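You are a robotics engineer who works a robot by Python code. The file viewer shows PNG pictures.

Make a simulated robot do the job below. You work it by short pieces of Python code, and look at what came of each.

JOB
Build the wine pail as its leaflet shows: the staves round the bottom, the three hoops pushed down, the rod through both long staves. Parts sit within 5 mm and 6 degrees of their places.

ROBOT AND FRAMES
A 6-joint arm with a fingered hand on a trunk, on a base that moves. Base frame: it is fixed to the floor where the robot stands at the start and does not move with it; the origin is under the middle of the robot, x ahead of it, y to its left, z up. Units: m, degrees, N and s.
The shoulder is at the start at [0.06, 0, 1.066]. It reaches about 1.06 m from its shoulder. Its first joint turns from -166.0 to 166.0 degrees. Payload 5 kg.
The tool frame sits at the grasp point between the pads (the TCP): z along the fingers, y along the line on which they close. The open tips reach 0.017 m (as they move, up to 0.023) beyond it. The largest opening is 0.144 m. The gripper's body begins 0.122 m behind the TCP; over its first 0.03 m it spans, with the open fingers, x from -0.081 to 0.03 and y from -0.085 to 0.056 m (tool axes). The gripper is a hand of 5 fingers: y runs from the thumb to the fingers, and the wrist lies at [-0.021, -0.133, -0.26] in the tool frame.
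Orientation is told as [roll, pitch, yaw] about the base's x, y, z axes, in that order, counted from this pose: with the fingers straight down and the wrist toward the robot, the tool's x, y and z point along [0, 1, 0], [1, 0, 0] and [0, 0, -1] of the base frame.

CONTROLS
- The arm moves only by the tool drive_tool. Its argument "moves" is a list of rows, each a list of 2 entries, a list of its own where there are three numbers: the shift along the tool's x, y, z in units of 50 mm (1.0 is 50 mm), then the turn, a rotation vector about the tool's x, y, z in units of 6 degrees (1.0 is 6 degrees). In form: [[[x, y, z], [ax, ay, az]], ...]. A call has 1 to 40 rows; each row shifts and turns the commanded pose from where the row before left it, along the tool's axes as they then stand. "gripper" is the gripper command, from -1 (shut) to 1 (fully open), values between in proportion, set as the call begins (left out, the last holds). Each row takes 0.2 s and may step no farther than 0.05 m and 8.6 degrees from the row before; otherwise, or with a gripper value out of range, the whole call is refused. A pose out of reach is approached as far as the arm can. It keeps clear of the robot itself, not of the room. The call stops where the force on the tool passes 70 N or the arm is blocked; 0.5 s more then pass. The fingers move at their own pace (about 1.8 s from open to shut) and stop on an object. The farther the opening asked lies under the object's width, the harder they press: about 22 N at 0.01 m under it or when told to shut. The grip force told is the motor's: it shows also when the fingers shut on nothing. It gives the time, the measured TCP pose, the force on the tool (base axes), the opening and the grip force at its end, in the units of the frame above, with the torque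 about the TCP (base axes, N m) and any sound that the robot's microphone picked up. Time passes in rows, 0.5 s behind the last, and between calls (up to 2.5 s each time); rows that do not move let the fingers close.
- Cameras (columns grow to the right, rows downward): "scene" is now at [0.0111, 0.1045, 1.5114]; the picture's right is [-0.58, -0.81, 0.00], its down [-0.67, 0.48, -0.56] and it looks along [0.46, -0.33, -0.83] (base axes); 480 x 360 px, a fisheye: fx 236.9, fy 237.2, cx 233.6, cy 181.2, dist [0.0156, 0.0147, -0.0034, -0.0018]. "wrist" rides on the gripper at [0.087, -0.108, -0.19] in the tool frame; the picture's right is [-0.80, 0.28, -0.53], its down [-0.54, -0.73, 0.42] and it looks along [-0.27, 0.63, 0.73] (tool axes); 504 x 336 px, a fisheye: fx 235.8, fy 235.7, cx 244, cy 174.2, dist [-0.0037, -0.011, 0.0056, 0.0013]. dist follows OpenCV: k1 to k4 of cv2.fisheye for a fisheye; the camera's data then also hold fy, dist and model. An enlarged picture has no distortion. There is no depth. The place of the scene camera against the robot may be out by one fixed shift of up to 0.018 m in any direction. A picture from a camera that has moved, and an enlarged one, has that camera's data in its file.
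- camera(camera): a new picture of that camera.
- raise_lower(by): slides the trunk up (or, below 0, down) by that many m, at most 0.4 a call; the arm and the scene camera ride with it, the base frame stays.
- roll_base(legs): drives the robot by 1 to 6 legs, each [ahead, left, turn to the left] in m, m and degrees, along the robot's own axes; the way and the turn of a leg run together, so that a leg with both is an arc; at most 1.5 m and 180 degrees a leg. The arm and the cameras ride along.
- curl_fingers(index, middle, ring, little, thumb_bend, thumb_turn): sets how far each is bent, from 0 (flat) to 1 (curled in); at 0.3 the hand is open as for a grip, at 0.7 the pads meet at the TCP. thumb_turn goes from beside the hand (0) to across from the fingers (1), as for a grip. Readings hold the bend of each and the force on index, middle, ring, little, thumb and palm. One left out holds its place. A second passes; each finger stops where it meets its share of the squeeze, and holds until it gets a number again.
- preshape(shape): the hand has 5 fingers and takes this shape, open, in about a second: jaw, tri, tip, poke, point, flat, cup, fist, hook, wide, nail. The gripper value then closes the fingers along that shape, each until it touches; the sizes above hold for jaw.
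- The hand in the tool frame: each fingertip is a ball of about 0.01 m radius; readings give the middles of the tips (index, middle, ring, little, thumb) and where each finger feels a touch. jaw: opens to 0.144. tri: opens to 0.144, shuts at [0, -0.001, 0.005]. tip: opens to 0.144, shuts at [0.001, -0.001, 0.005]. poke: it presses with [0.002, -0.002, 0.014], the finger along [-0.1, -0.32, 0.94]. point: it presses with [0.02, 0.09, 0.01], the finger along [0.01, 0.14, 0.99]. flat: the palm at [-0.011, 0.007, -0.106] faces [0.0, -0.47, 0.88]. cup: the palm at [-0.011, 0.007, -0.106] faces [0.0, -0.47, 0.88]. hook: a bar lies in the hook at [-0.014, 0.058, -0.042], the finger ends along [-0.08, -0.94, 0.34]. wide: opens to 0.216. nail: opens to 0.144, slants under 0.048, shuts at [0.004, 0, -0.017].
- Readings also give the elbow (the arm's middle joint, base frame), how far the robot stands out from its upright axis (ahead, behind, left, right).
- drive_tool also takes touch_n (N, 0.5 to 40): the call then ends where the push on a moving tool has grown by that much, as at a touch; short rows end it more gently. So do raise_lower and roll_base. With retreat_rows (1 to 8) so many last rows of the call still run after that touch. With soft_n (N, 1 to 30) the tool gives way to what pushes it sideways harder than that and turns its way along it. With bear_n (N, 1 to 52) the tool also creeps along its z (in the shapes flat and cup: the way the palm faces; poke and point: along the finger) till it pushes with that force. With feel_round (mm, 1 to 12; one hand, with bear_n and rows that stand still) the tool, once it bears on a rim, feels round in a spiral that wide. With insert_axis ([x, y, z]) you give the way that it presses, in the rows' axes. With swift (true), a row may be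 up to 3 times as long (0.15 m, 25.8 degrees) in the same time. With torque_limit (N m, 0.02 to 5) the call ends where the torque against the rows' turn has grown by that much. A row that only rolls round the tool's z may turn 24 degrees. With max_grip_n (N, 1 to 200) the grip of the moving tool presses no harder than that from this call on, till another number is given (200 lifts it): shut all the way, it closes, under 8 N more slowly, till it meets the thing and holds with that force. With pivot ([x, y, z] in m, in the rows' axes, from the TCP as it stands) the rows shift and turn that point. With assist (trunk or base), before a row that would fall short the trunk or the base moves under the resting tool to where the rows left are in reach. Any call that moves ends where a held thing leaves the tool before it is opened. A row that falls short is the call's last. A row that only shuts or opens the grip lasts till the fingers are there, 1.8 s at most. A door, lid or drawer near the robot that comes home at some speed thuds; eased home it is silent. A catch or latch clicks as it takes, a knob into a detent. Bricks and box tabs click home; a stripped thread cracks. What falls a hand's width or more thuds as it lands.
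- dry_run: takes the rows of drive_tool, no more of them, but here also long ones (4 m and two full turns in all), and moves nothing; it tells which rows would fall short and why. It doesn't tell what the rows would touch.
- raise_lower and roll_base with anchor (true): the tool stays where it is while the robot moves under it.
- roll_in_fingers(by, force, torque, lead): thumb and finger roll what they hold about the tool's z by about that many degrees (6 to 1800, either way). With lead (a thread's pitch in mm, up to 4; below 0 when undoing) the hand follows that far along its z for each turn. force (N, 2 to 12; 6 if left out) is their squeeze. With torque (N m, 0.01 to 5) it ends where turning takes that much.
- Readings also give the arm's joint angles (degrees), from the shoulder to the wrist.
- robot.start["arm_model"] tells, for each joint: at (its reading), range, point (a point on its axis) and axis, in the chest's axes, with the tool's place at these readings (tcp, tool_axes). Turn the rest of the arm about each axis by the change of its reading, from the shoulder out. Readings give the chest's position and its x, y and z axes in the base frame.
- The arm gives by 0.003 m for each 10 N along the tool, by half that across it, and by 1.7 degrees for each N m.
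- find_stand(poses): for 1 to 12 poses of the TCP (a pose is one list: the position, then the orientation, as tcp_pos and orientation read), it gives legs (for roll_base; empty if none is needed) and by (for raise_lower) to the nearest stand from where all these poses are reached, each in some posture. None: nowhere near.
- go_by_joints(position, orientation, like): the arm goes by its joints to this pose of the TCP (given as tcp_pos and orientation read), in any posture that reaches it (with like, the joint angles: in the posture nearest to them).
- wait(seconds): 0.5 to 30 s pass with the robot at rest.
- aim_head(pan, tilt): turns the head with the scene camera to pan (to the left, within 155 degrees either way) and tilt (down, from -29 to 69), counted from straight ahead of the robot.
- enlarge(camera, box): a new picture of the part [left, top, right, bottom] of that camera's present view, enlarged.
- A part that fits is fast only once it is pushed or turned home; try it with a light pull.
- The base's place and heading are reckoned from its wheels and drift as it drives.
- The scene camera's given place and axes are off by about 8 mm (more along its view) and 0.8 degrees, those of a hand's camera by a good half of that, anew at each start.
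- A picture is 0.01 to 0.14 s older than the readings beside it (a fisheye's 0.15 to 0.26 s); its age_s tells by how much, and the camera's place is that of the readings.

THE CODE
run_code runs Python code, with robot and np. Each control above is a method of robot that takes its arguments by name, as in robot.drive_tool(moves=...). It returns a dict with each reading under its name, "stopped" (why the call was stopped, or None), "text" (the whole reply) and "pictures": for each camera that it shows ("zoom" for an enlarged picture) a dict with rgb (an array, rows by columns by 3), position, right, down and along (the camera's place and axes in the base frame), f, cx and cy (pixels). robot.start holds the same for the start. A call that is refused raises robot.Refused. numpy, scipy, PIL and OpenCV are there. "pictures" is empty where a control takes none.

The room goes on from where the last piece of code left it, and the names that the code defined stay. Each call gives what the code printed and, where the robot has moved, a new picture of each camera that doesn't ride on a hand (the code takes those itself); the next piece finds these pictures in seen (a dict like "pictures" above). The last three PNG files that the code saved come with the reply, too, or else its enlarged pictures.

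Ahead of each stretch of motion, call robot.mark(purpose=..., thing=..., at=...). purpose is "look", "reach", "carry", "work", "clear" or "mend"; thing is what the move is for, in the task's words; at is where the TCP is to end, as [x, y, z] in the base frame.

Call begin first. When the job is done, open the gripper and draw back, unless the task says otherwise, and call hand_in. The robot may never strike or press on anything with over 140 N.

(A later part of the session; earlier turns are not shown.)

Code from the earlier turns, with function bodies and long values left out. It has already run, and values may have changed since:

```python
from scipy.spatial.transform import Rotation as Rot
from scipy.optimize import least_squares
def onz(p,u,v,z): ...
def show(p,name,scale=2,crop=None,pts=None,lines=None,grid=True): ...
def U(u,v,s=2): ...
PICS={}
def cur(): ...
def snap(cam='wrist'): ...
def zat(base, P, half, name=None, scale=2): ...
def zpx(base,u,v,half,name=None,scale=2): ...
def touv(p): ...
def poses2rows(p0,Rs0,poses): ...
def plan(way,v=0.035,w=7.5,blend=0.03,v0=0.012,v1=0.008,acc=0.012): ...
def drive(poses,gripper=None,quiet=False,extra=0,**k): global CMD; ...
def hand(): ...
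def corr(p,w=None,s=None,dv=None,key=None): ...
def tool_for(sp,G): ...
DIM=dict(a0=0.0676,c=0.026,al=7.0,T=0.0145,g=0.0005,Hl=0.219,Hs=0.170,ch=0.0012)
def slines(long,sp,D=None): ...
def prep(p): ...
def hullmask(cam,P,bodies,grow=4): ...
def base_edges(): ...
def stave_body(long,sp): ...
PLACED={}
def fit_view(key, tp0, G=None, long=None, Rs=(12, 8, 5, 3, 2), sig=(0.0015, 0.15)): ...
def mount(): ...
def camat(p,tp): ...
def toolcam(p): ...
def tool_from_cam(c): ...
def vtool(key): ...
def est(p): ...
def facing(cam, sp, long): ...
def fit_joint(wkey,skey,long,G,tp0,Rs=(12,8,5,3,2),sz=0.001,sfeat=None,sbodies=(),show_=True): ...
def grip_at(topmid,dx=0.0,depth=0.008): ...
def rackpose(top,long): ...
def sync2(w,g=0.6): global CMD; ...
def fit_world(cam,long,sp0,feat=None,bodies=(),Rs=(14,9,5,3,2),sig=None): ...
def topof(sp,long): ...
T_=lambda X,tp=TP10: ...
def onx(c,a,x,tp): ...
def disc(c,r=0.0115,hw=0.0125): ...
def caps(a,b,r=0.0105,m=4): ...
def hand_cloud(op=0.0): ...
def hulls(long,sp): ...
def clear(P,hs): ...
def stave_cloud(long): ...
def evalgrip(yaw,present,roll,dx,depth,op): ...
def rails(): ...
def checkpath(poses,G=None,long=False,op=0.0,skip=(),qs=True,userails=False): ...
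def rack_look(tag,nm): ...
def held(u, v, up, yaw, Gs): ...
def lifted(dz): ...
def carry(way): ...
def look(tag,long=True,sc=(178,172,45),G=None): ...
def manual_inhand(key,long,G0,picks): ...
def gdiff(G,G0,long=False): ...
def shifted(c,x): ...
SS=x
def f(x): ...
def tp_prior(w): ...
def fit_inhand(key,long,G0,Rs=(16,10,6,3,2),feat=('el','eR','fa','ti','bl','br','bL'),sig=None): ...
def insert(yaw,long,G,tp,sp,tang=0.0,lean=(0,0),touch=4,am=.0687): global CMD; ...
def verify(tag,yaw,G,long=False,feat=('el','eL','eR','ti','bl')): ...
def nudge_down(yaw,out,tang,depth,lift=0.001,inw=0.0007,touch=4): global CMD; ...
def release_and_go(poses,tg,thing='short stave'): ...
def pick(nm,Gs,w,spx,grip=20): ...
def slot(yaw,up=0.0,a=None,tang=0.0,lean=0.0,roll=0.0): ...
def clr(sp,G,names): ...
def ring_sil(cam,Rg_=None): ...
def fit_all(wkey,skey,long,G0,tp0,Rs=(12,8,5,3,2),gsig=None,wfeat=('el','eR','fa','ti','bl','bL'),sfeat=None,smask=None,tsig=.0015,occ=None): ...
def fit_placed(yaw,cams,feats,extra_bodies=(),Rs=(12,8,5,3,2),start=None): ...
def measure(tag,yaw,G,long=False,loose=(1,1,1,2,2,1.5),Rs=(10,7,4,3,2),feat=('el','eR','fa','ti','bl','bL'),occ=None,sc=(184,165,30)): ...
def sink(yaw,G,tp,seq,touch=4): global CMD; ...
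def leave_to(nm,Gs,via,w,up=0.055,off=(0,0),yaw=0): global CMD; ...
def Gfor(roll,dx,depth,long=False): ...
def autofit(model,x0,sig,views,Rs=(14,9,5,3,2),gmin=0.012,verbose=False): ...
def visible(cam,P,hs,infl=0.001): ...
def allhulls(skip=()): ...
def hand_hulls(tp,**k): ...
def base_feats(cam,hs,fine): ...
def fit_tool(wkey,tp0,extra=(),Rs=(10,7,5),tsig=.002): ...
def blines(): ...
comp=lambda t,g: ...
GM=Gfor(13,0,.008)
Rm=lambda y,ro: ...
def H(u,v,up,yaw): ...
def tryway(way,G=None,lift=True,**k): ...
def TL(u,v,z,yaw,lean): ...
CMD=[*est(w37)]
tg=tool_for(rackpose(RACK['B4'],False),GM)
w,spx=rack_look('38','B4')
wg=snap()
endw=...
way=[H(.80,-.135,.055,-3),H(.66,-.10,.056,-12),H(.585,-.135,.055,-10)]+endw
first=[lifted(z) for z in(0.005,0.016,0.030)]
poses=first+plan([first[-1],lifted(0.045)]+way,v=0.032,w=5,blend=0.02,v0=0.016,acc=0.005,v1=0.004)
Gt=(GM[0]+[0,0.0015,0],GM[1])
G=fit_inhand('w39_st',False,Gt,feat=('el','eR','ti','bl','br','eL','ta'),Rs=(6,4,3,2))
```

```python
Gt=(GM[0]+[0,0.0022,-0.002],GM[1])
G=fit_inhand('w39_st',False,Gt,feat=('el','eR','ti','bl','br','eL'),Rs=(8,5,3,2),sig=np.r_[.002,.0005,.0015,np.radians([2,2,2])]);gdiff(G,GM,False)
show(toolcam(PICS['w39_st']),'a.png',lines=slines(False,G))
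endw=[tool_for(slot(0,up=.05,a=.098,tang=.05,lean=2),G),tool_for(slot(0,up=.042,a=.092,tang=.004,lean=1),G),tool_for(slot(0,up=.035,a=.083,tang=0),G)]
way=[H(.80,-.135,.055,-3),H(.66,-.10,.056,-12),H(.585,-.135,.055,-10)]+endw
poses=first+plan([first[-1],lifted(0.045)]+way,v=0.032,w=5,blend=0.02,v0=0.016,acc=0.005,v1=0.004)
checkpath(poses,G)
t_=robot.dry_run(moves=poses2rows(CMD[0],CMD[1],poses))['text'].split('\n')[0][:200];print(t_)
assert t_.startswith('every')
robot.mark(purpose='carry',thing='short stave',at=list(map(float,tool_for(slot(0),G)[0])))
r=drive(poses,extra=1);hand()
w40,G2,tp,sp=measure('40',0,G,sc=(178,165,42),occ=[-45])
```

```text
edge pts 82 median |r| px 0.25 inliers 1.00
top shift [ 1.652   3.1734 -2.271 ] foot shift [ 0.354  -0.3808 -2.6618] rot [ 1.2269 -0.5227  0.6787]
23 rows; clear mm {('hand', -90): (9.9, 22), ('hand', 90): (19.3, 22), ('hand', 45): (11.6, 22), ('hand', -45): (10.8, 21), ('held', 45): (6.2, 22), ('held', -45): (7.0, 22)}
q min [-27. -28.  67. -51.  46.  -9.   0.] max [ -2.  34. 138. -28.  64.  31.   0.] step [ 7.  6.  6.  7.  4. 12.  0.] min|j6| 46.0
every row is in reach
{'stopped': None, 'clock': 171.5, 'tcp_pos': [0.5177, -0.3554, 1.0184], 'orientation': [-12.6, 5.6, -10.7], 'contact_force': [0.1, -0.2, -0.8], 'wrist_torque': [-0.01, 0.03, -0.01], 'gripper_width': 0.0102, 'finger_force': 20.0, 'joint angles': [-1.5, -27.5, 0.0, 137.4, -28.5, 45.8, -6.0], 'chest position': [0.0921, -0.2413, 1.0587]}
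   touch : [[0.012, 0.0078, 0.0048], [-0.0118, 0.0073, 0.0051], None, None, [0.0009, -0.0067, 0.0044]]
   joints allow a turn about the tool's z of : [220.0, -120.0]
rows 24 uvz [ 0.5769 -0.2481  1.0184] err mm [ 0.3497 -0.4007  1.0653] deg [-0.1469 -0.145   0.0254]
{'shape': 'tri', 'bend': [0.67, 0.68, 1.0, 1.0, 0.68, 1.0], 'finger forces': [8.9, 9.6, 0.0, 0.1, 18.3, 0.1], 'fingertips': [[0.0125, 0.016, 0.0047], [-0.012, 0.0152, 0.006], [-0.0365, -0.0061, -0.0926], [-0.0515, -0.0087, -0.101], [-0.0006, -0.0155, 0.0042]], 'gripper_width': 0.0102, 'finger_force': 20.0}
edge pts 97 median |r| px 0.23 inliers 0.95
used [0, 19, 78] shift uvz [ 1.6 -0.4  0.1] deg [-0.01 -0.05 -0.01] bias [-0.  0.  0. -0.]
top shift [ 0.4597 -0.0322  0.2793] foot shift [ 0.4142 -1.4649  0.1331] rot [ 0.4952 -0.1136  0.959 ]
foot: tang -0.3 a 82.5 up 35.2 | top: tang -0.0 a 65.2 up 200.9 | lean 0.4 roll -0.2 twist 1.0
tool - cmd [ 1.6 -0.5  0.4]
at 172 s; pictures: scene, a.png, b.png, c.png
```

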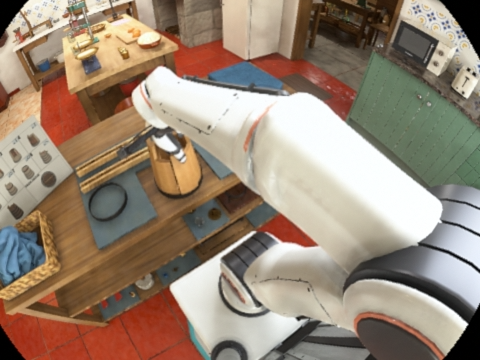

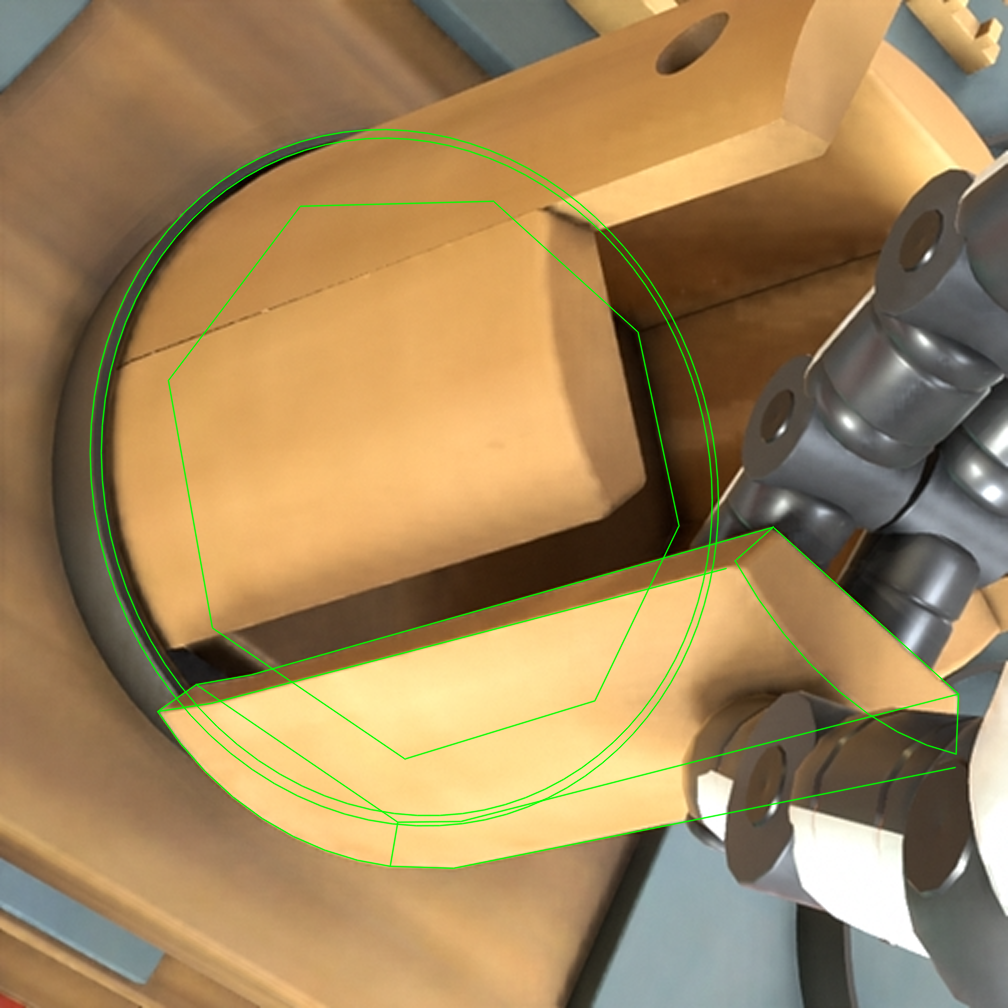

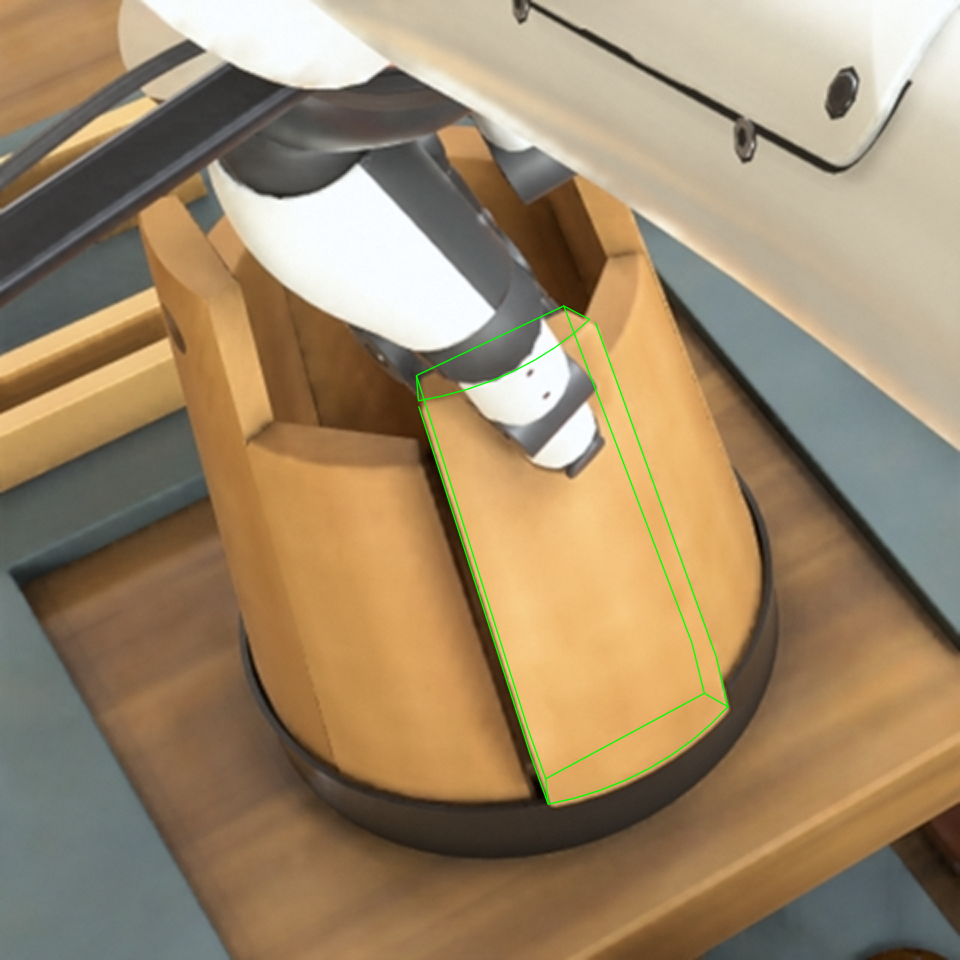

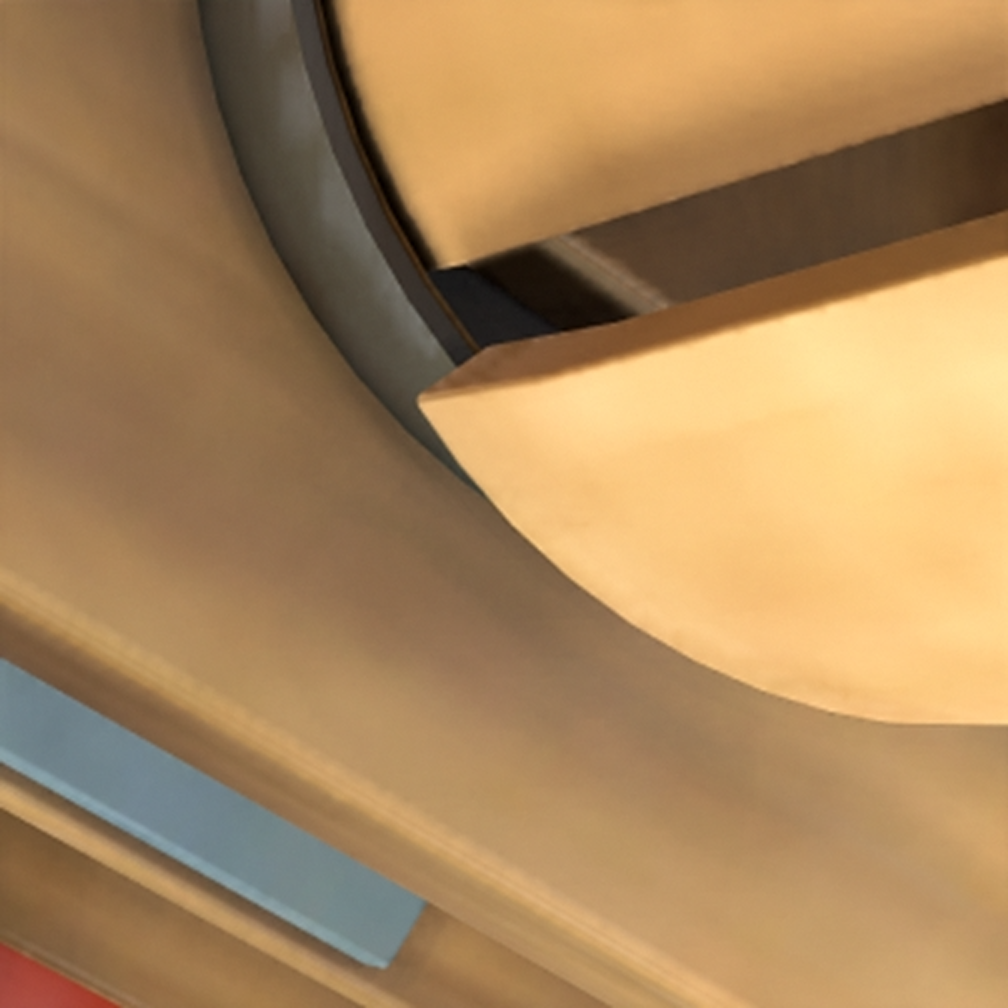

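```python
G=G2
for up in (.033,.0265,.015,.008,0):
    for ro in (0,-0.5):print(up,ro,clr(slot(0,up=up,a=.0688,tang=.0003,roll=ro),G,[45,-45]),clr(slot(0,up=up,a=.0688,tang=.0003,roll=ro),G,[90,-90]))
CMD=[tp[0].copy(),tp[1].copy()]
seq=[(.035,.079,.0001,0,0),(.0345,.074,.0003,0,-0.2),(.033,.0705,.0003,0,-0.2),(.030,.0693,.0003,0,-0.2),(.0265,.0693,.0003,0,-0.2)]
poses=[tool_for(slot(0,up=u_,a=a_,tang=t_,roll=r_,lean=l_),G) for u_,a_,t_,r_,l_ in seq]
r=drive(poses,extra=1,touch_n=5)
w41,G2,tp,sp=measure('41',0,G,Rs=(6,4,3,2),sc=(178,165,42),occ=[-45])
```

```text
0.033 0 {'idx': 6.9, 'mid': 9.8, 'ring': 61.3, 'held': 0.6} {'idx': 9.6, 'mid': 19.0, 'ring': 17.2, 'held': 38.8}
0.033 -0.5 {'idx': 5.9, 'mid': 9.9, 'ring': 61.5, 'held': 0.5} {'idx': 8.0, 'mid': 20.4, 'ring': 17.5, 'held': 39.3}
0.0265 0 {'idx': 4.9, 'mid': 5.5, 'ring': 54.8, 'held': 0.6} {'idx': 8.4, 'mid': 20.0, 'ring': 11.7, 'held': 38.8}
0.0265 -0.5 {'idx': 4.8, 'mid': 6.3, 'ring': 55.0, 'held': 0.4} {'idx': 6.8, 'mid': 21.4, 'ring': 12.0, 'held': 39.4}
0.015 0 {'idx': 4.6, 'mid': 0.2, 'ring': 43.3, 'held': 0.6} {'idx': 6.2, 'mid': 21.7, 'ring': 2.5, 'held': 39.0}
0.015 -0.5 {'idx': 3.3, 'mid': 1.4, 'ring': 43.5, 'held': 0.3} {'idx': 4.5, 'mid': 23.1, 'ring': 3.1, 'held': 39.5}
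0.008 0 {'idx': 2.1, 'mid': 0.3, 'ring': 36.6, 'held': 0.6} {'idx': 6.8, 'mid': 22.8, 'ring': 1.0, 'held': 39.1}
0.008 -0.5 {'idx': 1.2, 'mid': 1.5, 'ring': 36.8, 'held': 0.3} {'idx': 5.0, 'mid': 24.1, 'ring': 2.8, 'held': 39.6}
0 0 {'idx': 0.8, 'mid': 0.5, 'ring': 28.6, 'held': 0.6} {'idx': 7.1, 'mid': 23.9, 'ring': 2.2, 'held': 39.2}
0 -0.5 {'idx': -0.2, 'mid': 1.5, 'ring': 28.8, 'held': 0.2} {'idx': 6.0, 'mid': 22.6, 'ring': 3.5, 'held': 39.7}
{'stopped': None, 'clock': 173.1, 'tcp_pos': [0.5282, -0.3571, 1.0068], 'orientation': [-12.3, 5.3, -9.7], 'contact_force': [-0.1, 0.2, -0.7], 'wrist_torque': [0.0, -0.03, -0.03], 'gripper_width': 0.0102, 'finger_force': 20.1, 'joint angles': [-0.8, -25.2, 0.0, 137.3, -26.6, 42.4, -6.6], 'chest position': [0.0921, -0.2413, 1.0587]}
   touch : [[0.013, 0.008, 0.0054], [-0.0116, 0.0077, 0.0046], None, None, [0.0009, -0.0065, 0.0037]]
   joints allow a turn about the tool's z of : [220.0, 0.0]
rows 6 uvz [ 0.5875 -0.2477  1.0068] err mm [-2.1347  0.8229 -2.2588] deg [0.1214 0.2102 0.0376]
edge pts 78 median |r| px 0.20 inliers 0.99
used [0, 25, 53] shift uvz [-0.1  0.5  0. ] deg [ 0.01 -0.01  0.01] bias [-0. -0. -0.  0.]
top shift [ 0.1579 -0.0166  0.0898] foot shift [-0.1141 -0.039   0.0874] rot [ 0.0076 -0.1119  0.1832]
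foot: tang 1.0 a 70.6 up 25.5 | top: tang 1.0 a 54.5 up 191.3 | lean -0.0 roll -0.0 twist 0.1
tool - cmd [-0.8  0.6 -0.9]
at 173 s; pictures: scene, a.png, b.png, c.png
```

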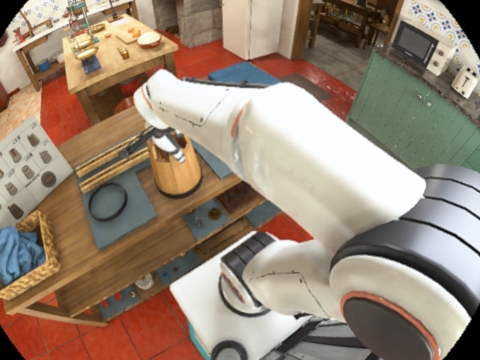

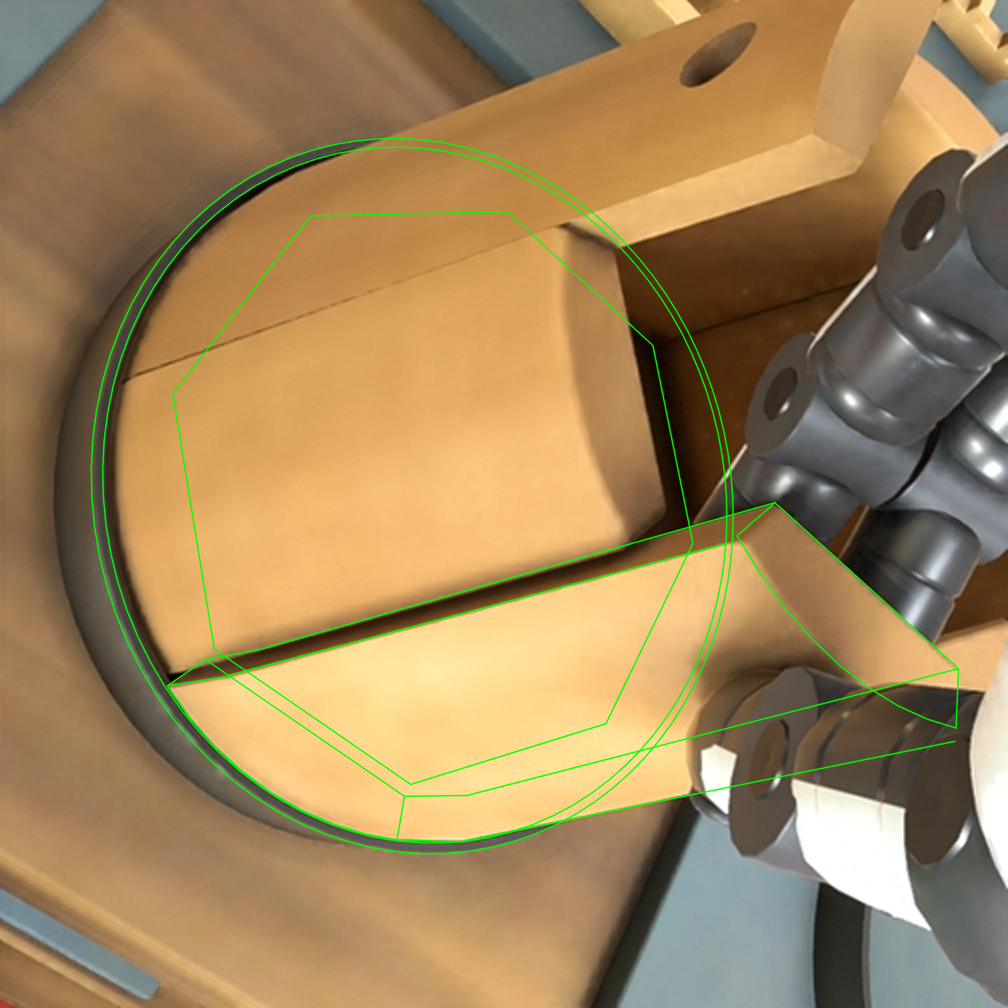

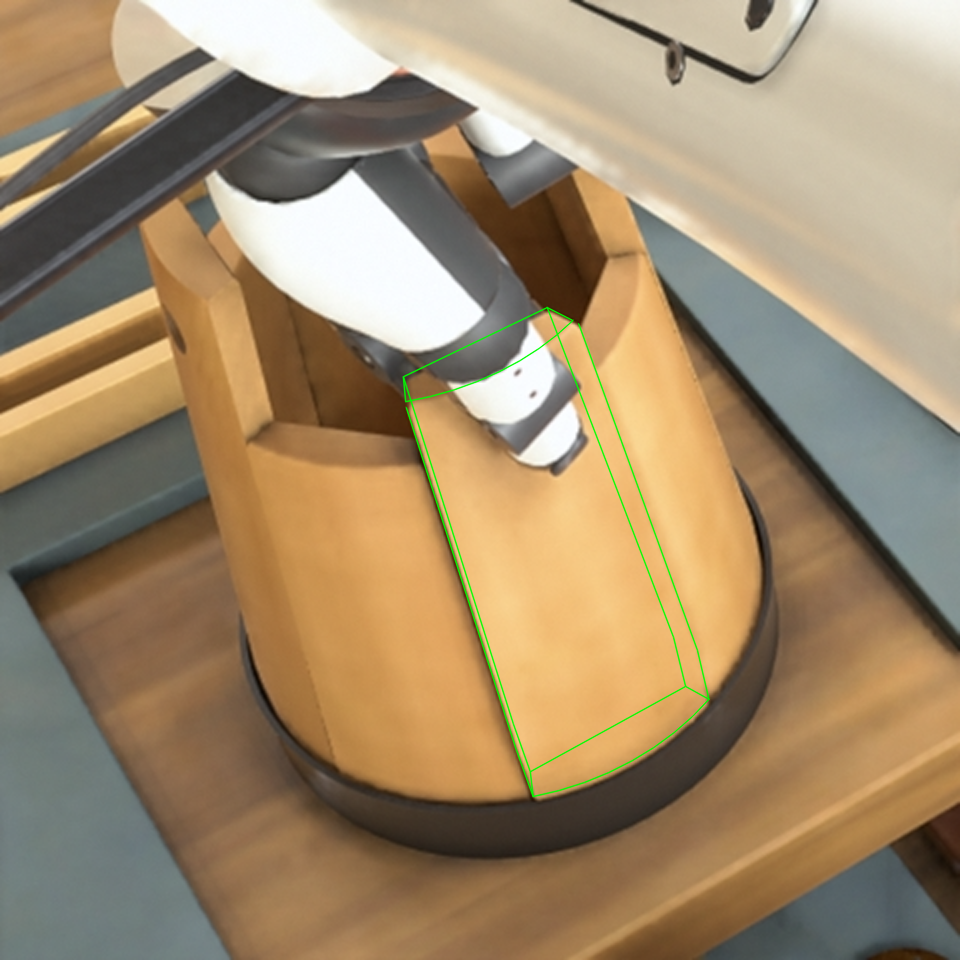

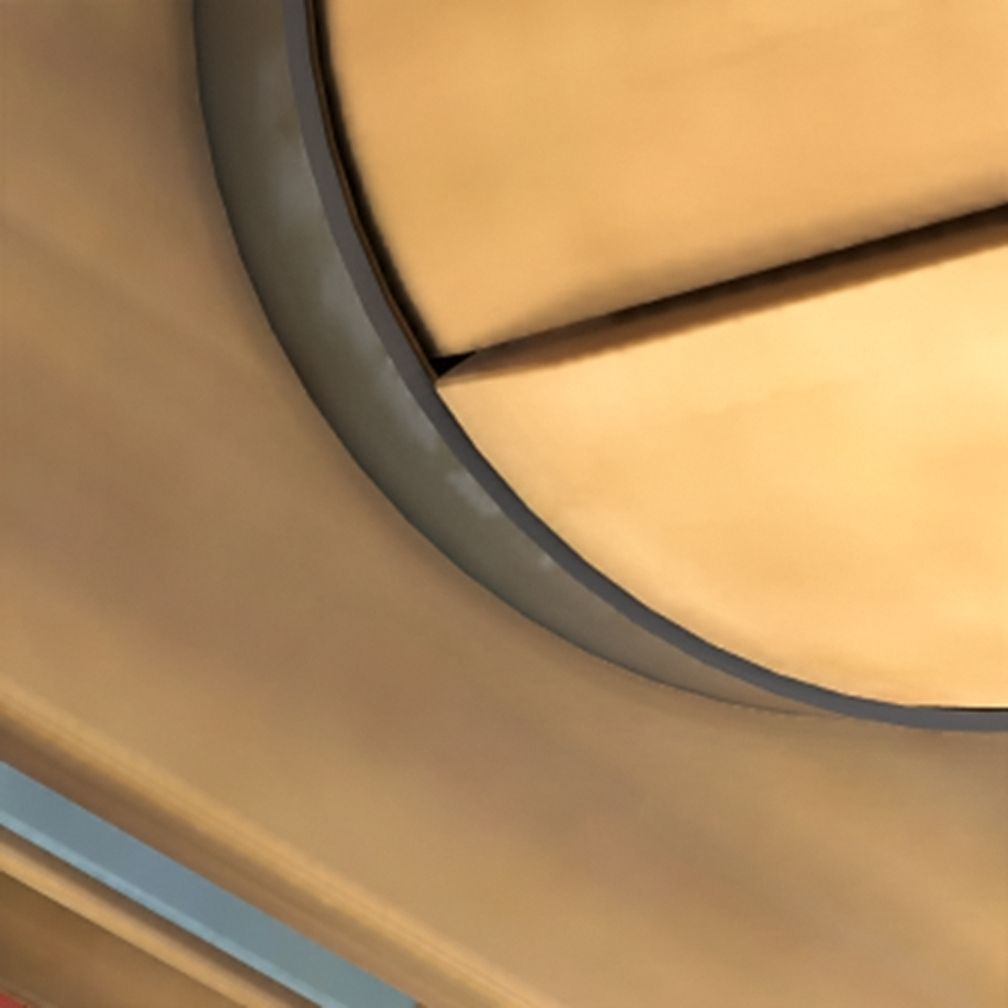

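```python
G=G2
r=sink(0,G,tp,[(.0248,.0691,.0005,0,0),(.0225,.0688,.0004,0,0),(.019,.0688,.0004,0,0),(.014,.0687,.0004,0,0),(.008,.0686,.0004,0,0),(.003,.0684,.0004,0,0),(0,.0683,.0004,0,0),(-.003,.0683,.0004,0,0)])
w42,G2,tp,sp=measure('42',0,G,Rs=(6,4,3,2),sc=(178,165,42),occ=[-45],feat=('eL','ti','bl'))
```

```text
{'stopped': "stopped in row 8: the force on the tool changed by as much as was asked; the commanded pose now lies on the row's line, as far along as the tool got", 'clock': 175.6, 'tcp_pos': [0.5326, -0.3589, 0.9818], 'orientation': [-12.2, 5.4, -9.5], 'contact_force': [0.1, 0.5, 1.4], 'wrist_torque': [0.02, 0.03, 0.0], 'gripper_width': 0.0103, 'finger_force': 19.8, 'joint angles': [-0.8, -22.8, 0.0, 139.4, -27.0, 37.3, -3.1], 'chest position': [0.0921, -0.2412, 1.0586]}
   touch : [[0.0115, 0.0076, 0.0048], [-0.0122, 0.008, 0.0059], None, None, [0.0014, -0.0069, 0.0041]]
   joints allow a turn about the tool's z of : [0.0, 0.0]
   stopped in row 8 : the force on the tool changed by as much as was asked; the commanded pose now lies on the row's line, as far along as the tool got
rows 8 uvz [ 0.5922 -0.2486  0.9818] err mm [0. 0. 0.] deg [0. 0. 0.]
{'shape': 'tri', 'bend': [0.67, 0.68, 1.0, 1.0, 0.68, 1.0], 'finger forces': [9.0, 9.8, 0.0, 0.0, 19.0, 0.0], 'fingertips': [[0.012, 0.0146, 0.0043], [-0.012, 0.0152, 0.006], [-0.0365, -0.0061, -0.0926], [-0.0515, -0.0087, -0.101], [-0.0006, -0.0155, 0.0042]], 'gripper_width': 0.0103, 'finger_force': 19.8}
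edge pts 43 median |r| px 0.28 inliers 1.00
used [0, 31, 12] shift uvz [ 1.2 -0.2  0.2] deg [-0.02 -0.05 -0.  ] bias [-0.  0. -0.  0.]
top shift [-0.0154  0.0241 -0.0029] foot shift [ 0.1827 -0.0586 -0.0112] rot [0.0287 0.0588 0.0986]
foot: tang 0.3 a 66.6 up -0.2 | top: tang -0.0 a 50.0 up 165.5 | lean 0.1 roll 0.1 twist 0.1
tool - cmd [1.2 0.  0.6]
at 176 s; pictures: scene, a.png, b.png, c.png
```

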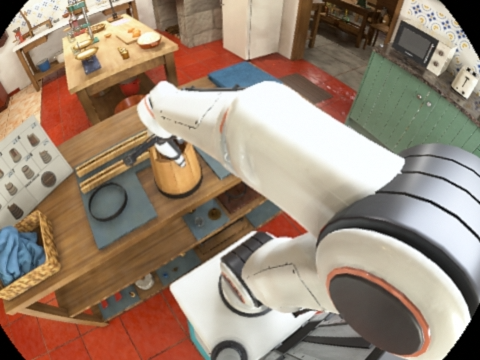

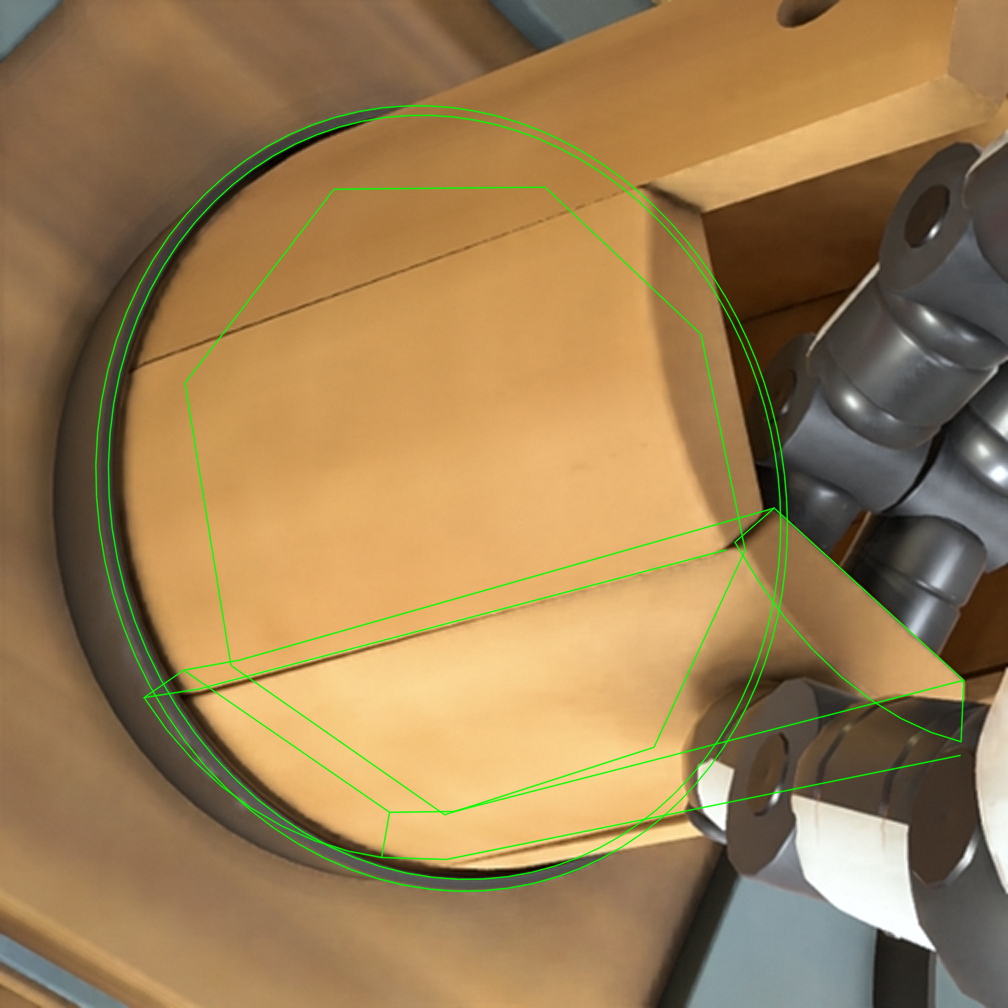

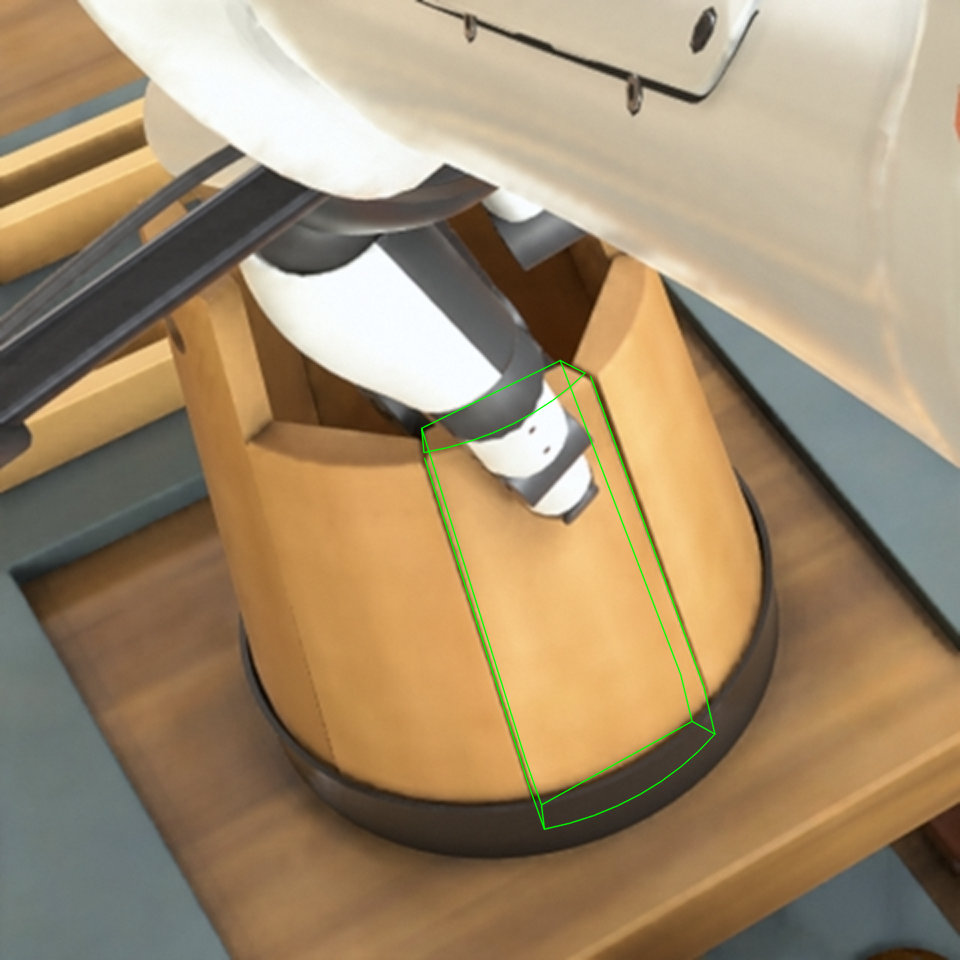

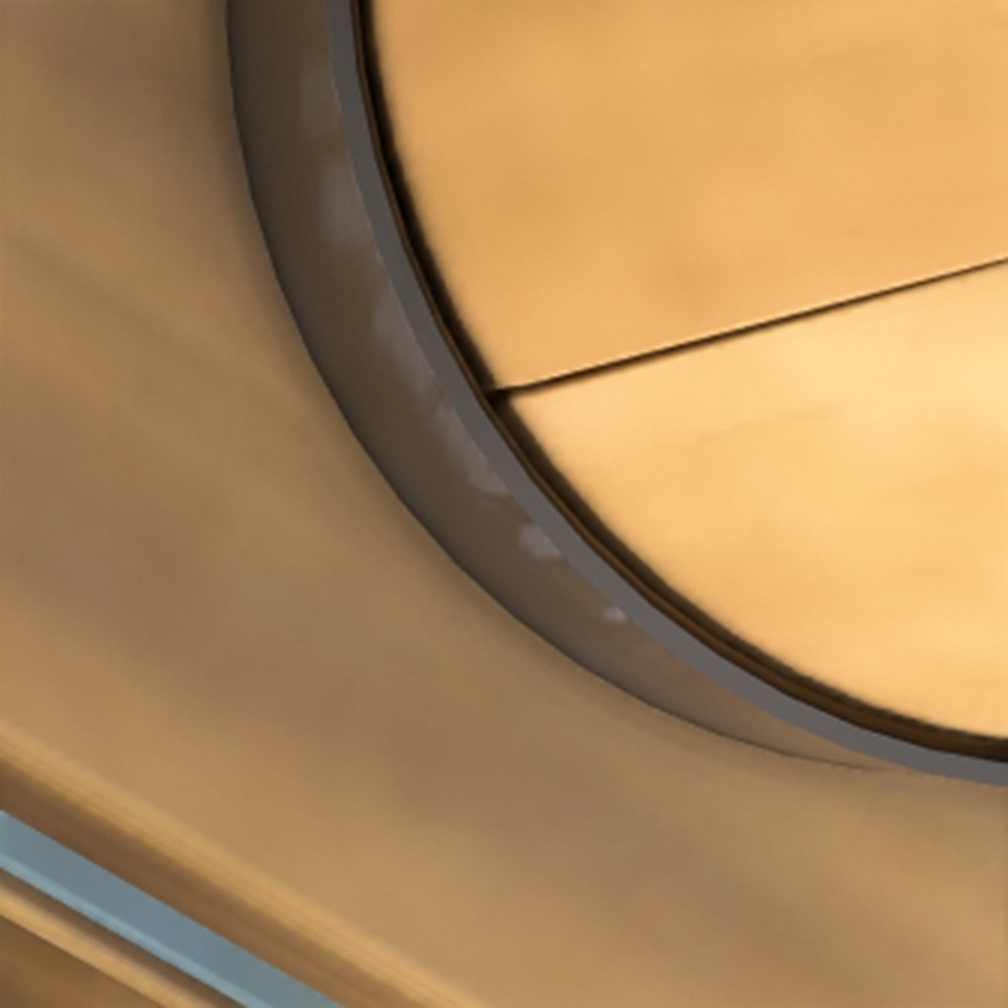

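```python
PLACED[0]=(False,slot(0,tang=0.0003,a=0.0676,lean=0.2))
print([k for k in PICS if '_h' in k or 'rod' in k or 'leaf' in k or 'right' in k])
print(SS)
show(PICS['s30_h2'],'a.png');show(PICS['s30_h3'],'b.png');show(PICS['s38_h1'],'c.png')
```

```text
['w1_rod', 'w1_h2', 'w1_h3', 'w1_h1', 's1_rod', 'w2_h1', 's2_hand', 's2_right', 's2_h1', 'w3_leaf1', 'w3_leaf2', 'w3_leaf3', 's3_right', 'w6_right', 'w6_h2', 'w6_rod', 'w6_h1', 's10_hand', 'w10_h', 'w21_h1', 'w25_h1', 's30_h2', 's30_h3', 's30_rod', 's35_h1', 's38_h1', 'w38_h3']
[0.0002 0.0006]
at 176 s; pictures: a.png, b.png, c.png
```

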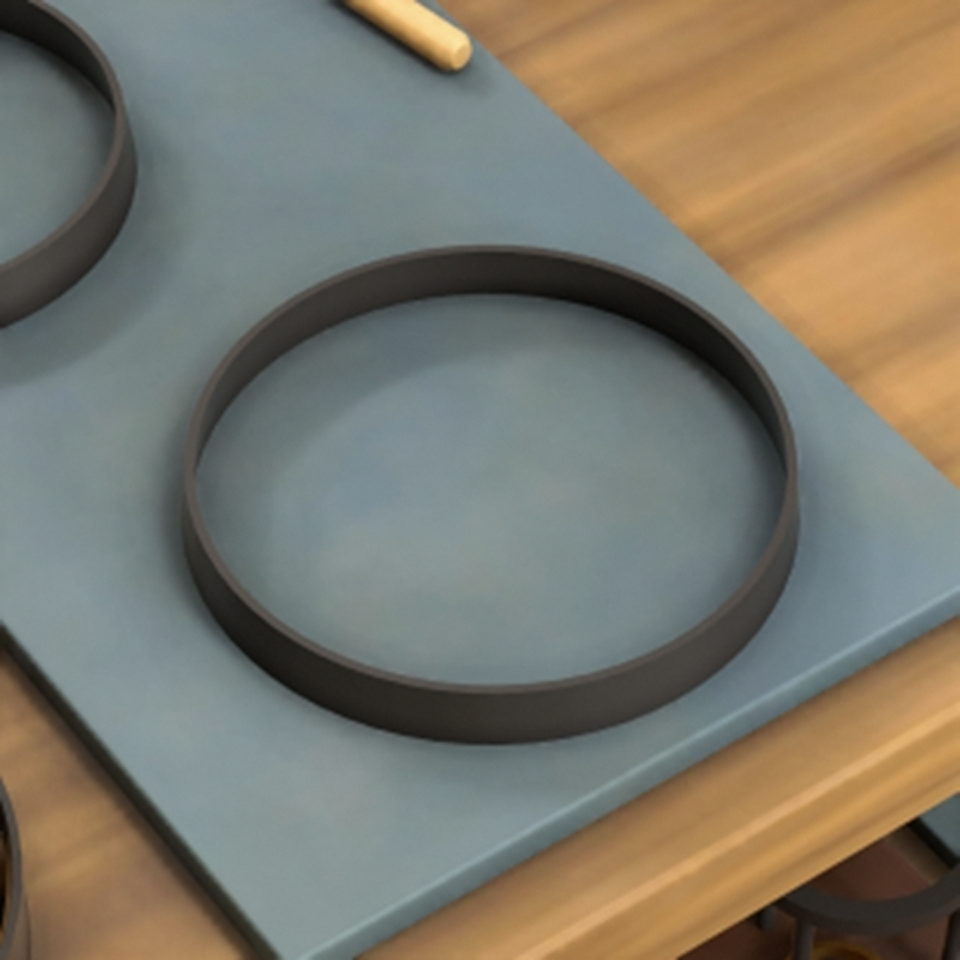

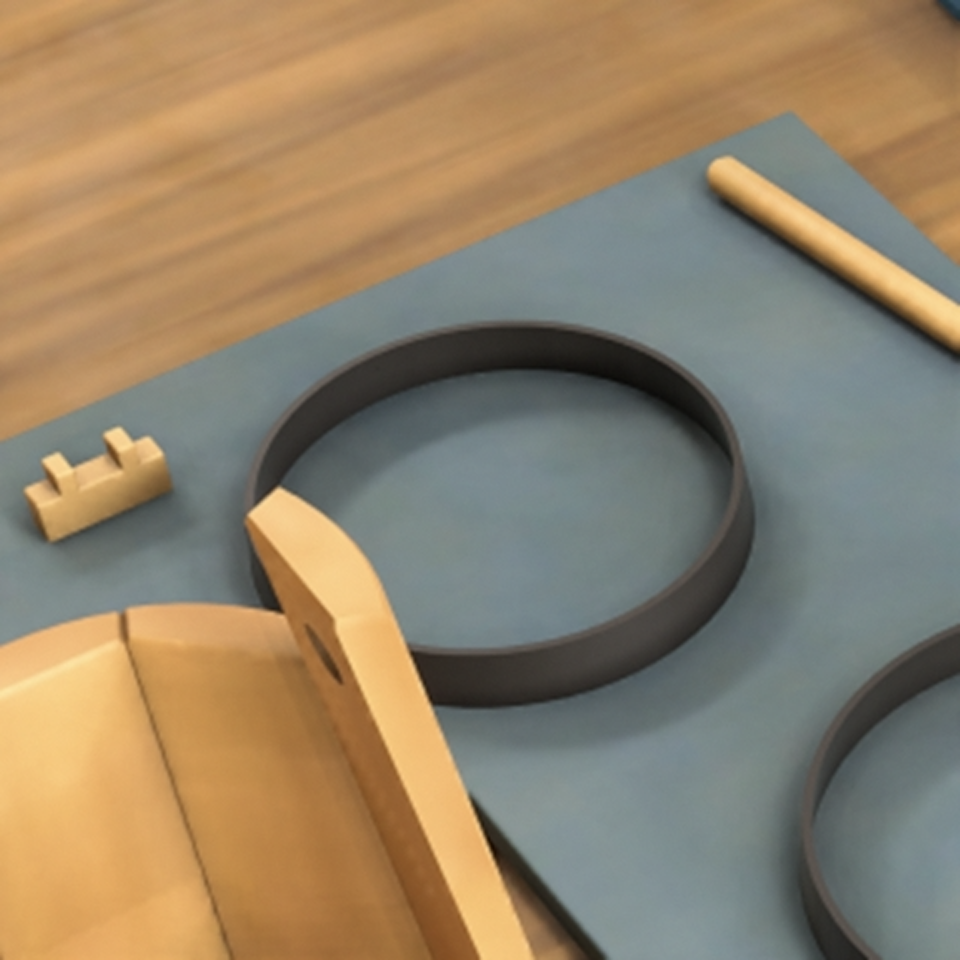

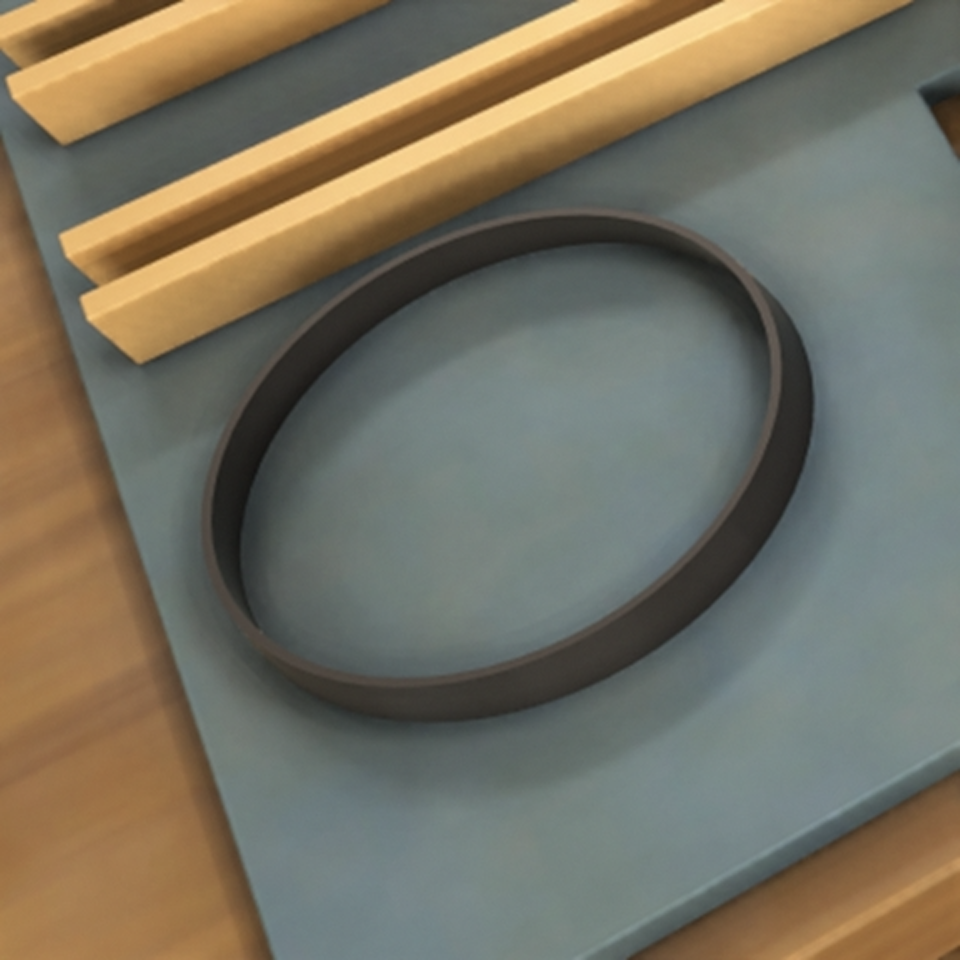

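```python
ZM=0.831;TA=np.tan(np.radians(6.66))
# hoop: pose (c = centre of the bottom plane, R), dims: ri (inner radius at the top), t, H, taper
def hoop_circ(hp,D,top,outer,a):
    r=D['ri']+(D['t'] if outer else 0)+(0 if top else D['H']*D['ta'])
    return hp[0]+np.c_[r*np.cos(a),r*np.sin(a),np.full(len(a),D['H'] if top else 0.)]@hp[1].T
def hoop_feats(cam,hp,D,step=5):
    a=np.radians(np.arange(0,360,step));c=hp[1].T@(cam['position']-hp[0]);out=[]
    r=D['ri']+D['t']
    # outer wall visible where the camera is in front of it
    s=(c[0]*np.cos(a)+c[1]*np.sin(a)-r+(c[2]-D['H'])*D['ta'])/np.linalg.norm(c)
    near=s>0.06;far=s<-0.06
    return [(True,True,a[far]),(False,False,a[s<-0.12]),(False,True,a[near]),(True,False,a[near])]
def hoop_pts(hp,D,F):
    P=np.concatenate([hoop_circ(hp,D,t,o,a) for t,o,a in F]);T=np.concatenate([hoop_circ(hp,D,t,o,a+0.01) for t,o,a in F]);return P,T
def hlines(hp,D):
    a=np.radians(np.linspace(0,360,91));return [hoop_circ(hp,D,t,o,a) for t in(0,1) for o in (0,1)]
I3=np.eye(3)
def fit_hoop(cams,c0,D0,bodies=None,Rs=(25,14,8,4,2.5,2),sig=None,tilt=0):
    hp0=(np.array(c0,float),I3) if not isinstance(c0,tuple) else c0
    def mk(x):
        return (hp0[0]+x[:3],Rot.from_rotvec([x[7],x[8],0]).as_matrix()@hp0[1]),dict(ri=D0['ri']+x[3],t=D0['t']+x[4],H=D0['H']+x[5],ta=D0['ta']+x[6])
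    sg=np.r_[.01,.01,1e-5,.005,.0004,.003,.03,1e-5,1e-5] if sig is None else np.array(sig)
    x=np.zeros(9)
    for RR in (Rs[:3],Rs[3:]):
        hp,D=mk(x);Fs=[hoop_feats(c,hp,D) for c in cams]
        ms=[hullmask(c,hoop_pts(hp,D,F)[0],b,6) if b else np.ones(len(hoop_pts(hp,D,F)[0]),bool) for c,F,b in zip(cams,Fs,bodies or [None]*len(cams))]
        xx=x.copy()
        def model(y):
            hp,D=mk(xx+y);return [(c,*hoop_pts(hp,D,F),m) for c,F,m in zip(cams,Fs,ms)]
        y,data=autofit(model,np.zeros(9),sg,[prep(c) for c in cams],RR,gmin=0.03,verbose=RR==Rs[3:]);x=xx+y
    hp,D=mk(x);print('centre uvz',touv(hp[0]),{k:round(v*1000,2) for k,v in D.items()});return hp,D
def sc(k):return shifted(corr(PICS[k]),SS)
HO={}
for nm,k,pts,out in [('h2','s30_h2',[(490,246),(188,480),(796,470),(490,690)],'a.png'),('h3','s30_h3',[(520,321),(250,490),(746,480),(480,654)],'b.png'),('h1','s38_h1',[(590,210),(203,520),(780,370),(400,686)],'c.png')]:
    c=sc(k);P=np.array([onz(c,*U(*p),ZM+0.018) for p in pts])
    s=least_squares(lambda x:np.hypot(*(P[:,:2]-x[:2]).T)-x[2],np.r_[P[:,:2].mean(0),.07]).x
    hp,D=fit_hoop([c],np.r_[s[:2],ZM],dict(ri=s[2]-.0024,t=.0024,H=.018,ta=TA),bodies=[[stave_body(*v) for v in PLACED.values()]],Rs=(6,4,3,2.5,2,2))
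    HO[nm]=(hp,D);show(c,out,lines=hlines(hp,D))
    print(nm,'seat: top at h',DIM['c']+(DIM['a0']+DIM['T']-D['ri'])/TA)
```

```text
edge pts 134 median |r| px 0.02 inliers 1.00
centre uvz [ 0.6521 -0.4917  0.831 ] {'ri': np.float64(77.57), 't': np.float64(2.59), 'H': np.float64(17.59), 'ta': np.float64(115.72)}
h2 seat: top at h 0.06896896726244421
edge pts 105 median |r| px 0.25 inliers 0.96
centre uvz [ 0.8563 -0.4249  0.831 ] {'ri': np.float64(66.6), 't': np.float64(2.06), 'H': np.float64(16.87), 'ta': np.float64(197.07)}
h3 seat: top at h 0.16290701243190633
edge pts 133 median |r| px 0.26 inliers 0.92
centre uvz [0.7092 0.0235 0.831 ] {'ri': np.float64(71.79), 't': np.float64(1.73), 'H': np.float64(17.05), 'ta': np.float64(192.95)}
h1 seat: top at h 0.11849591545870503
at 176 s; pictures: a.png, b.png, c.png
```

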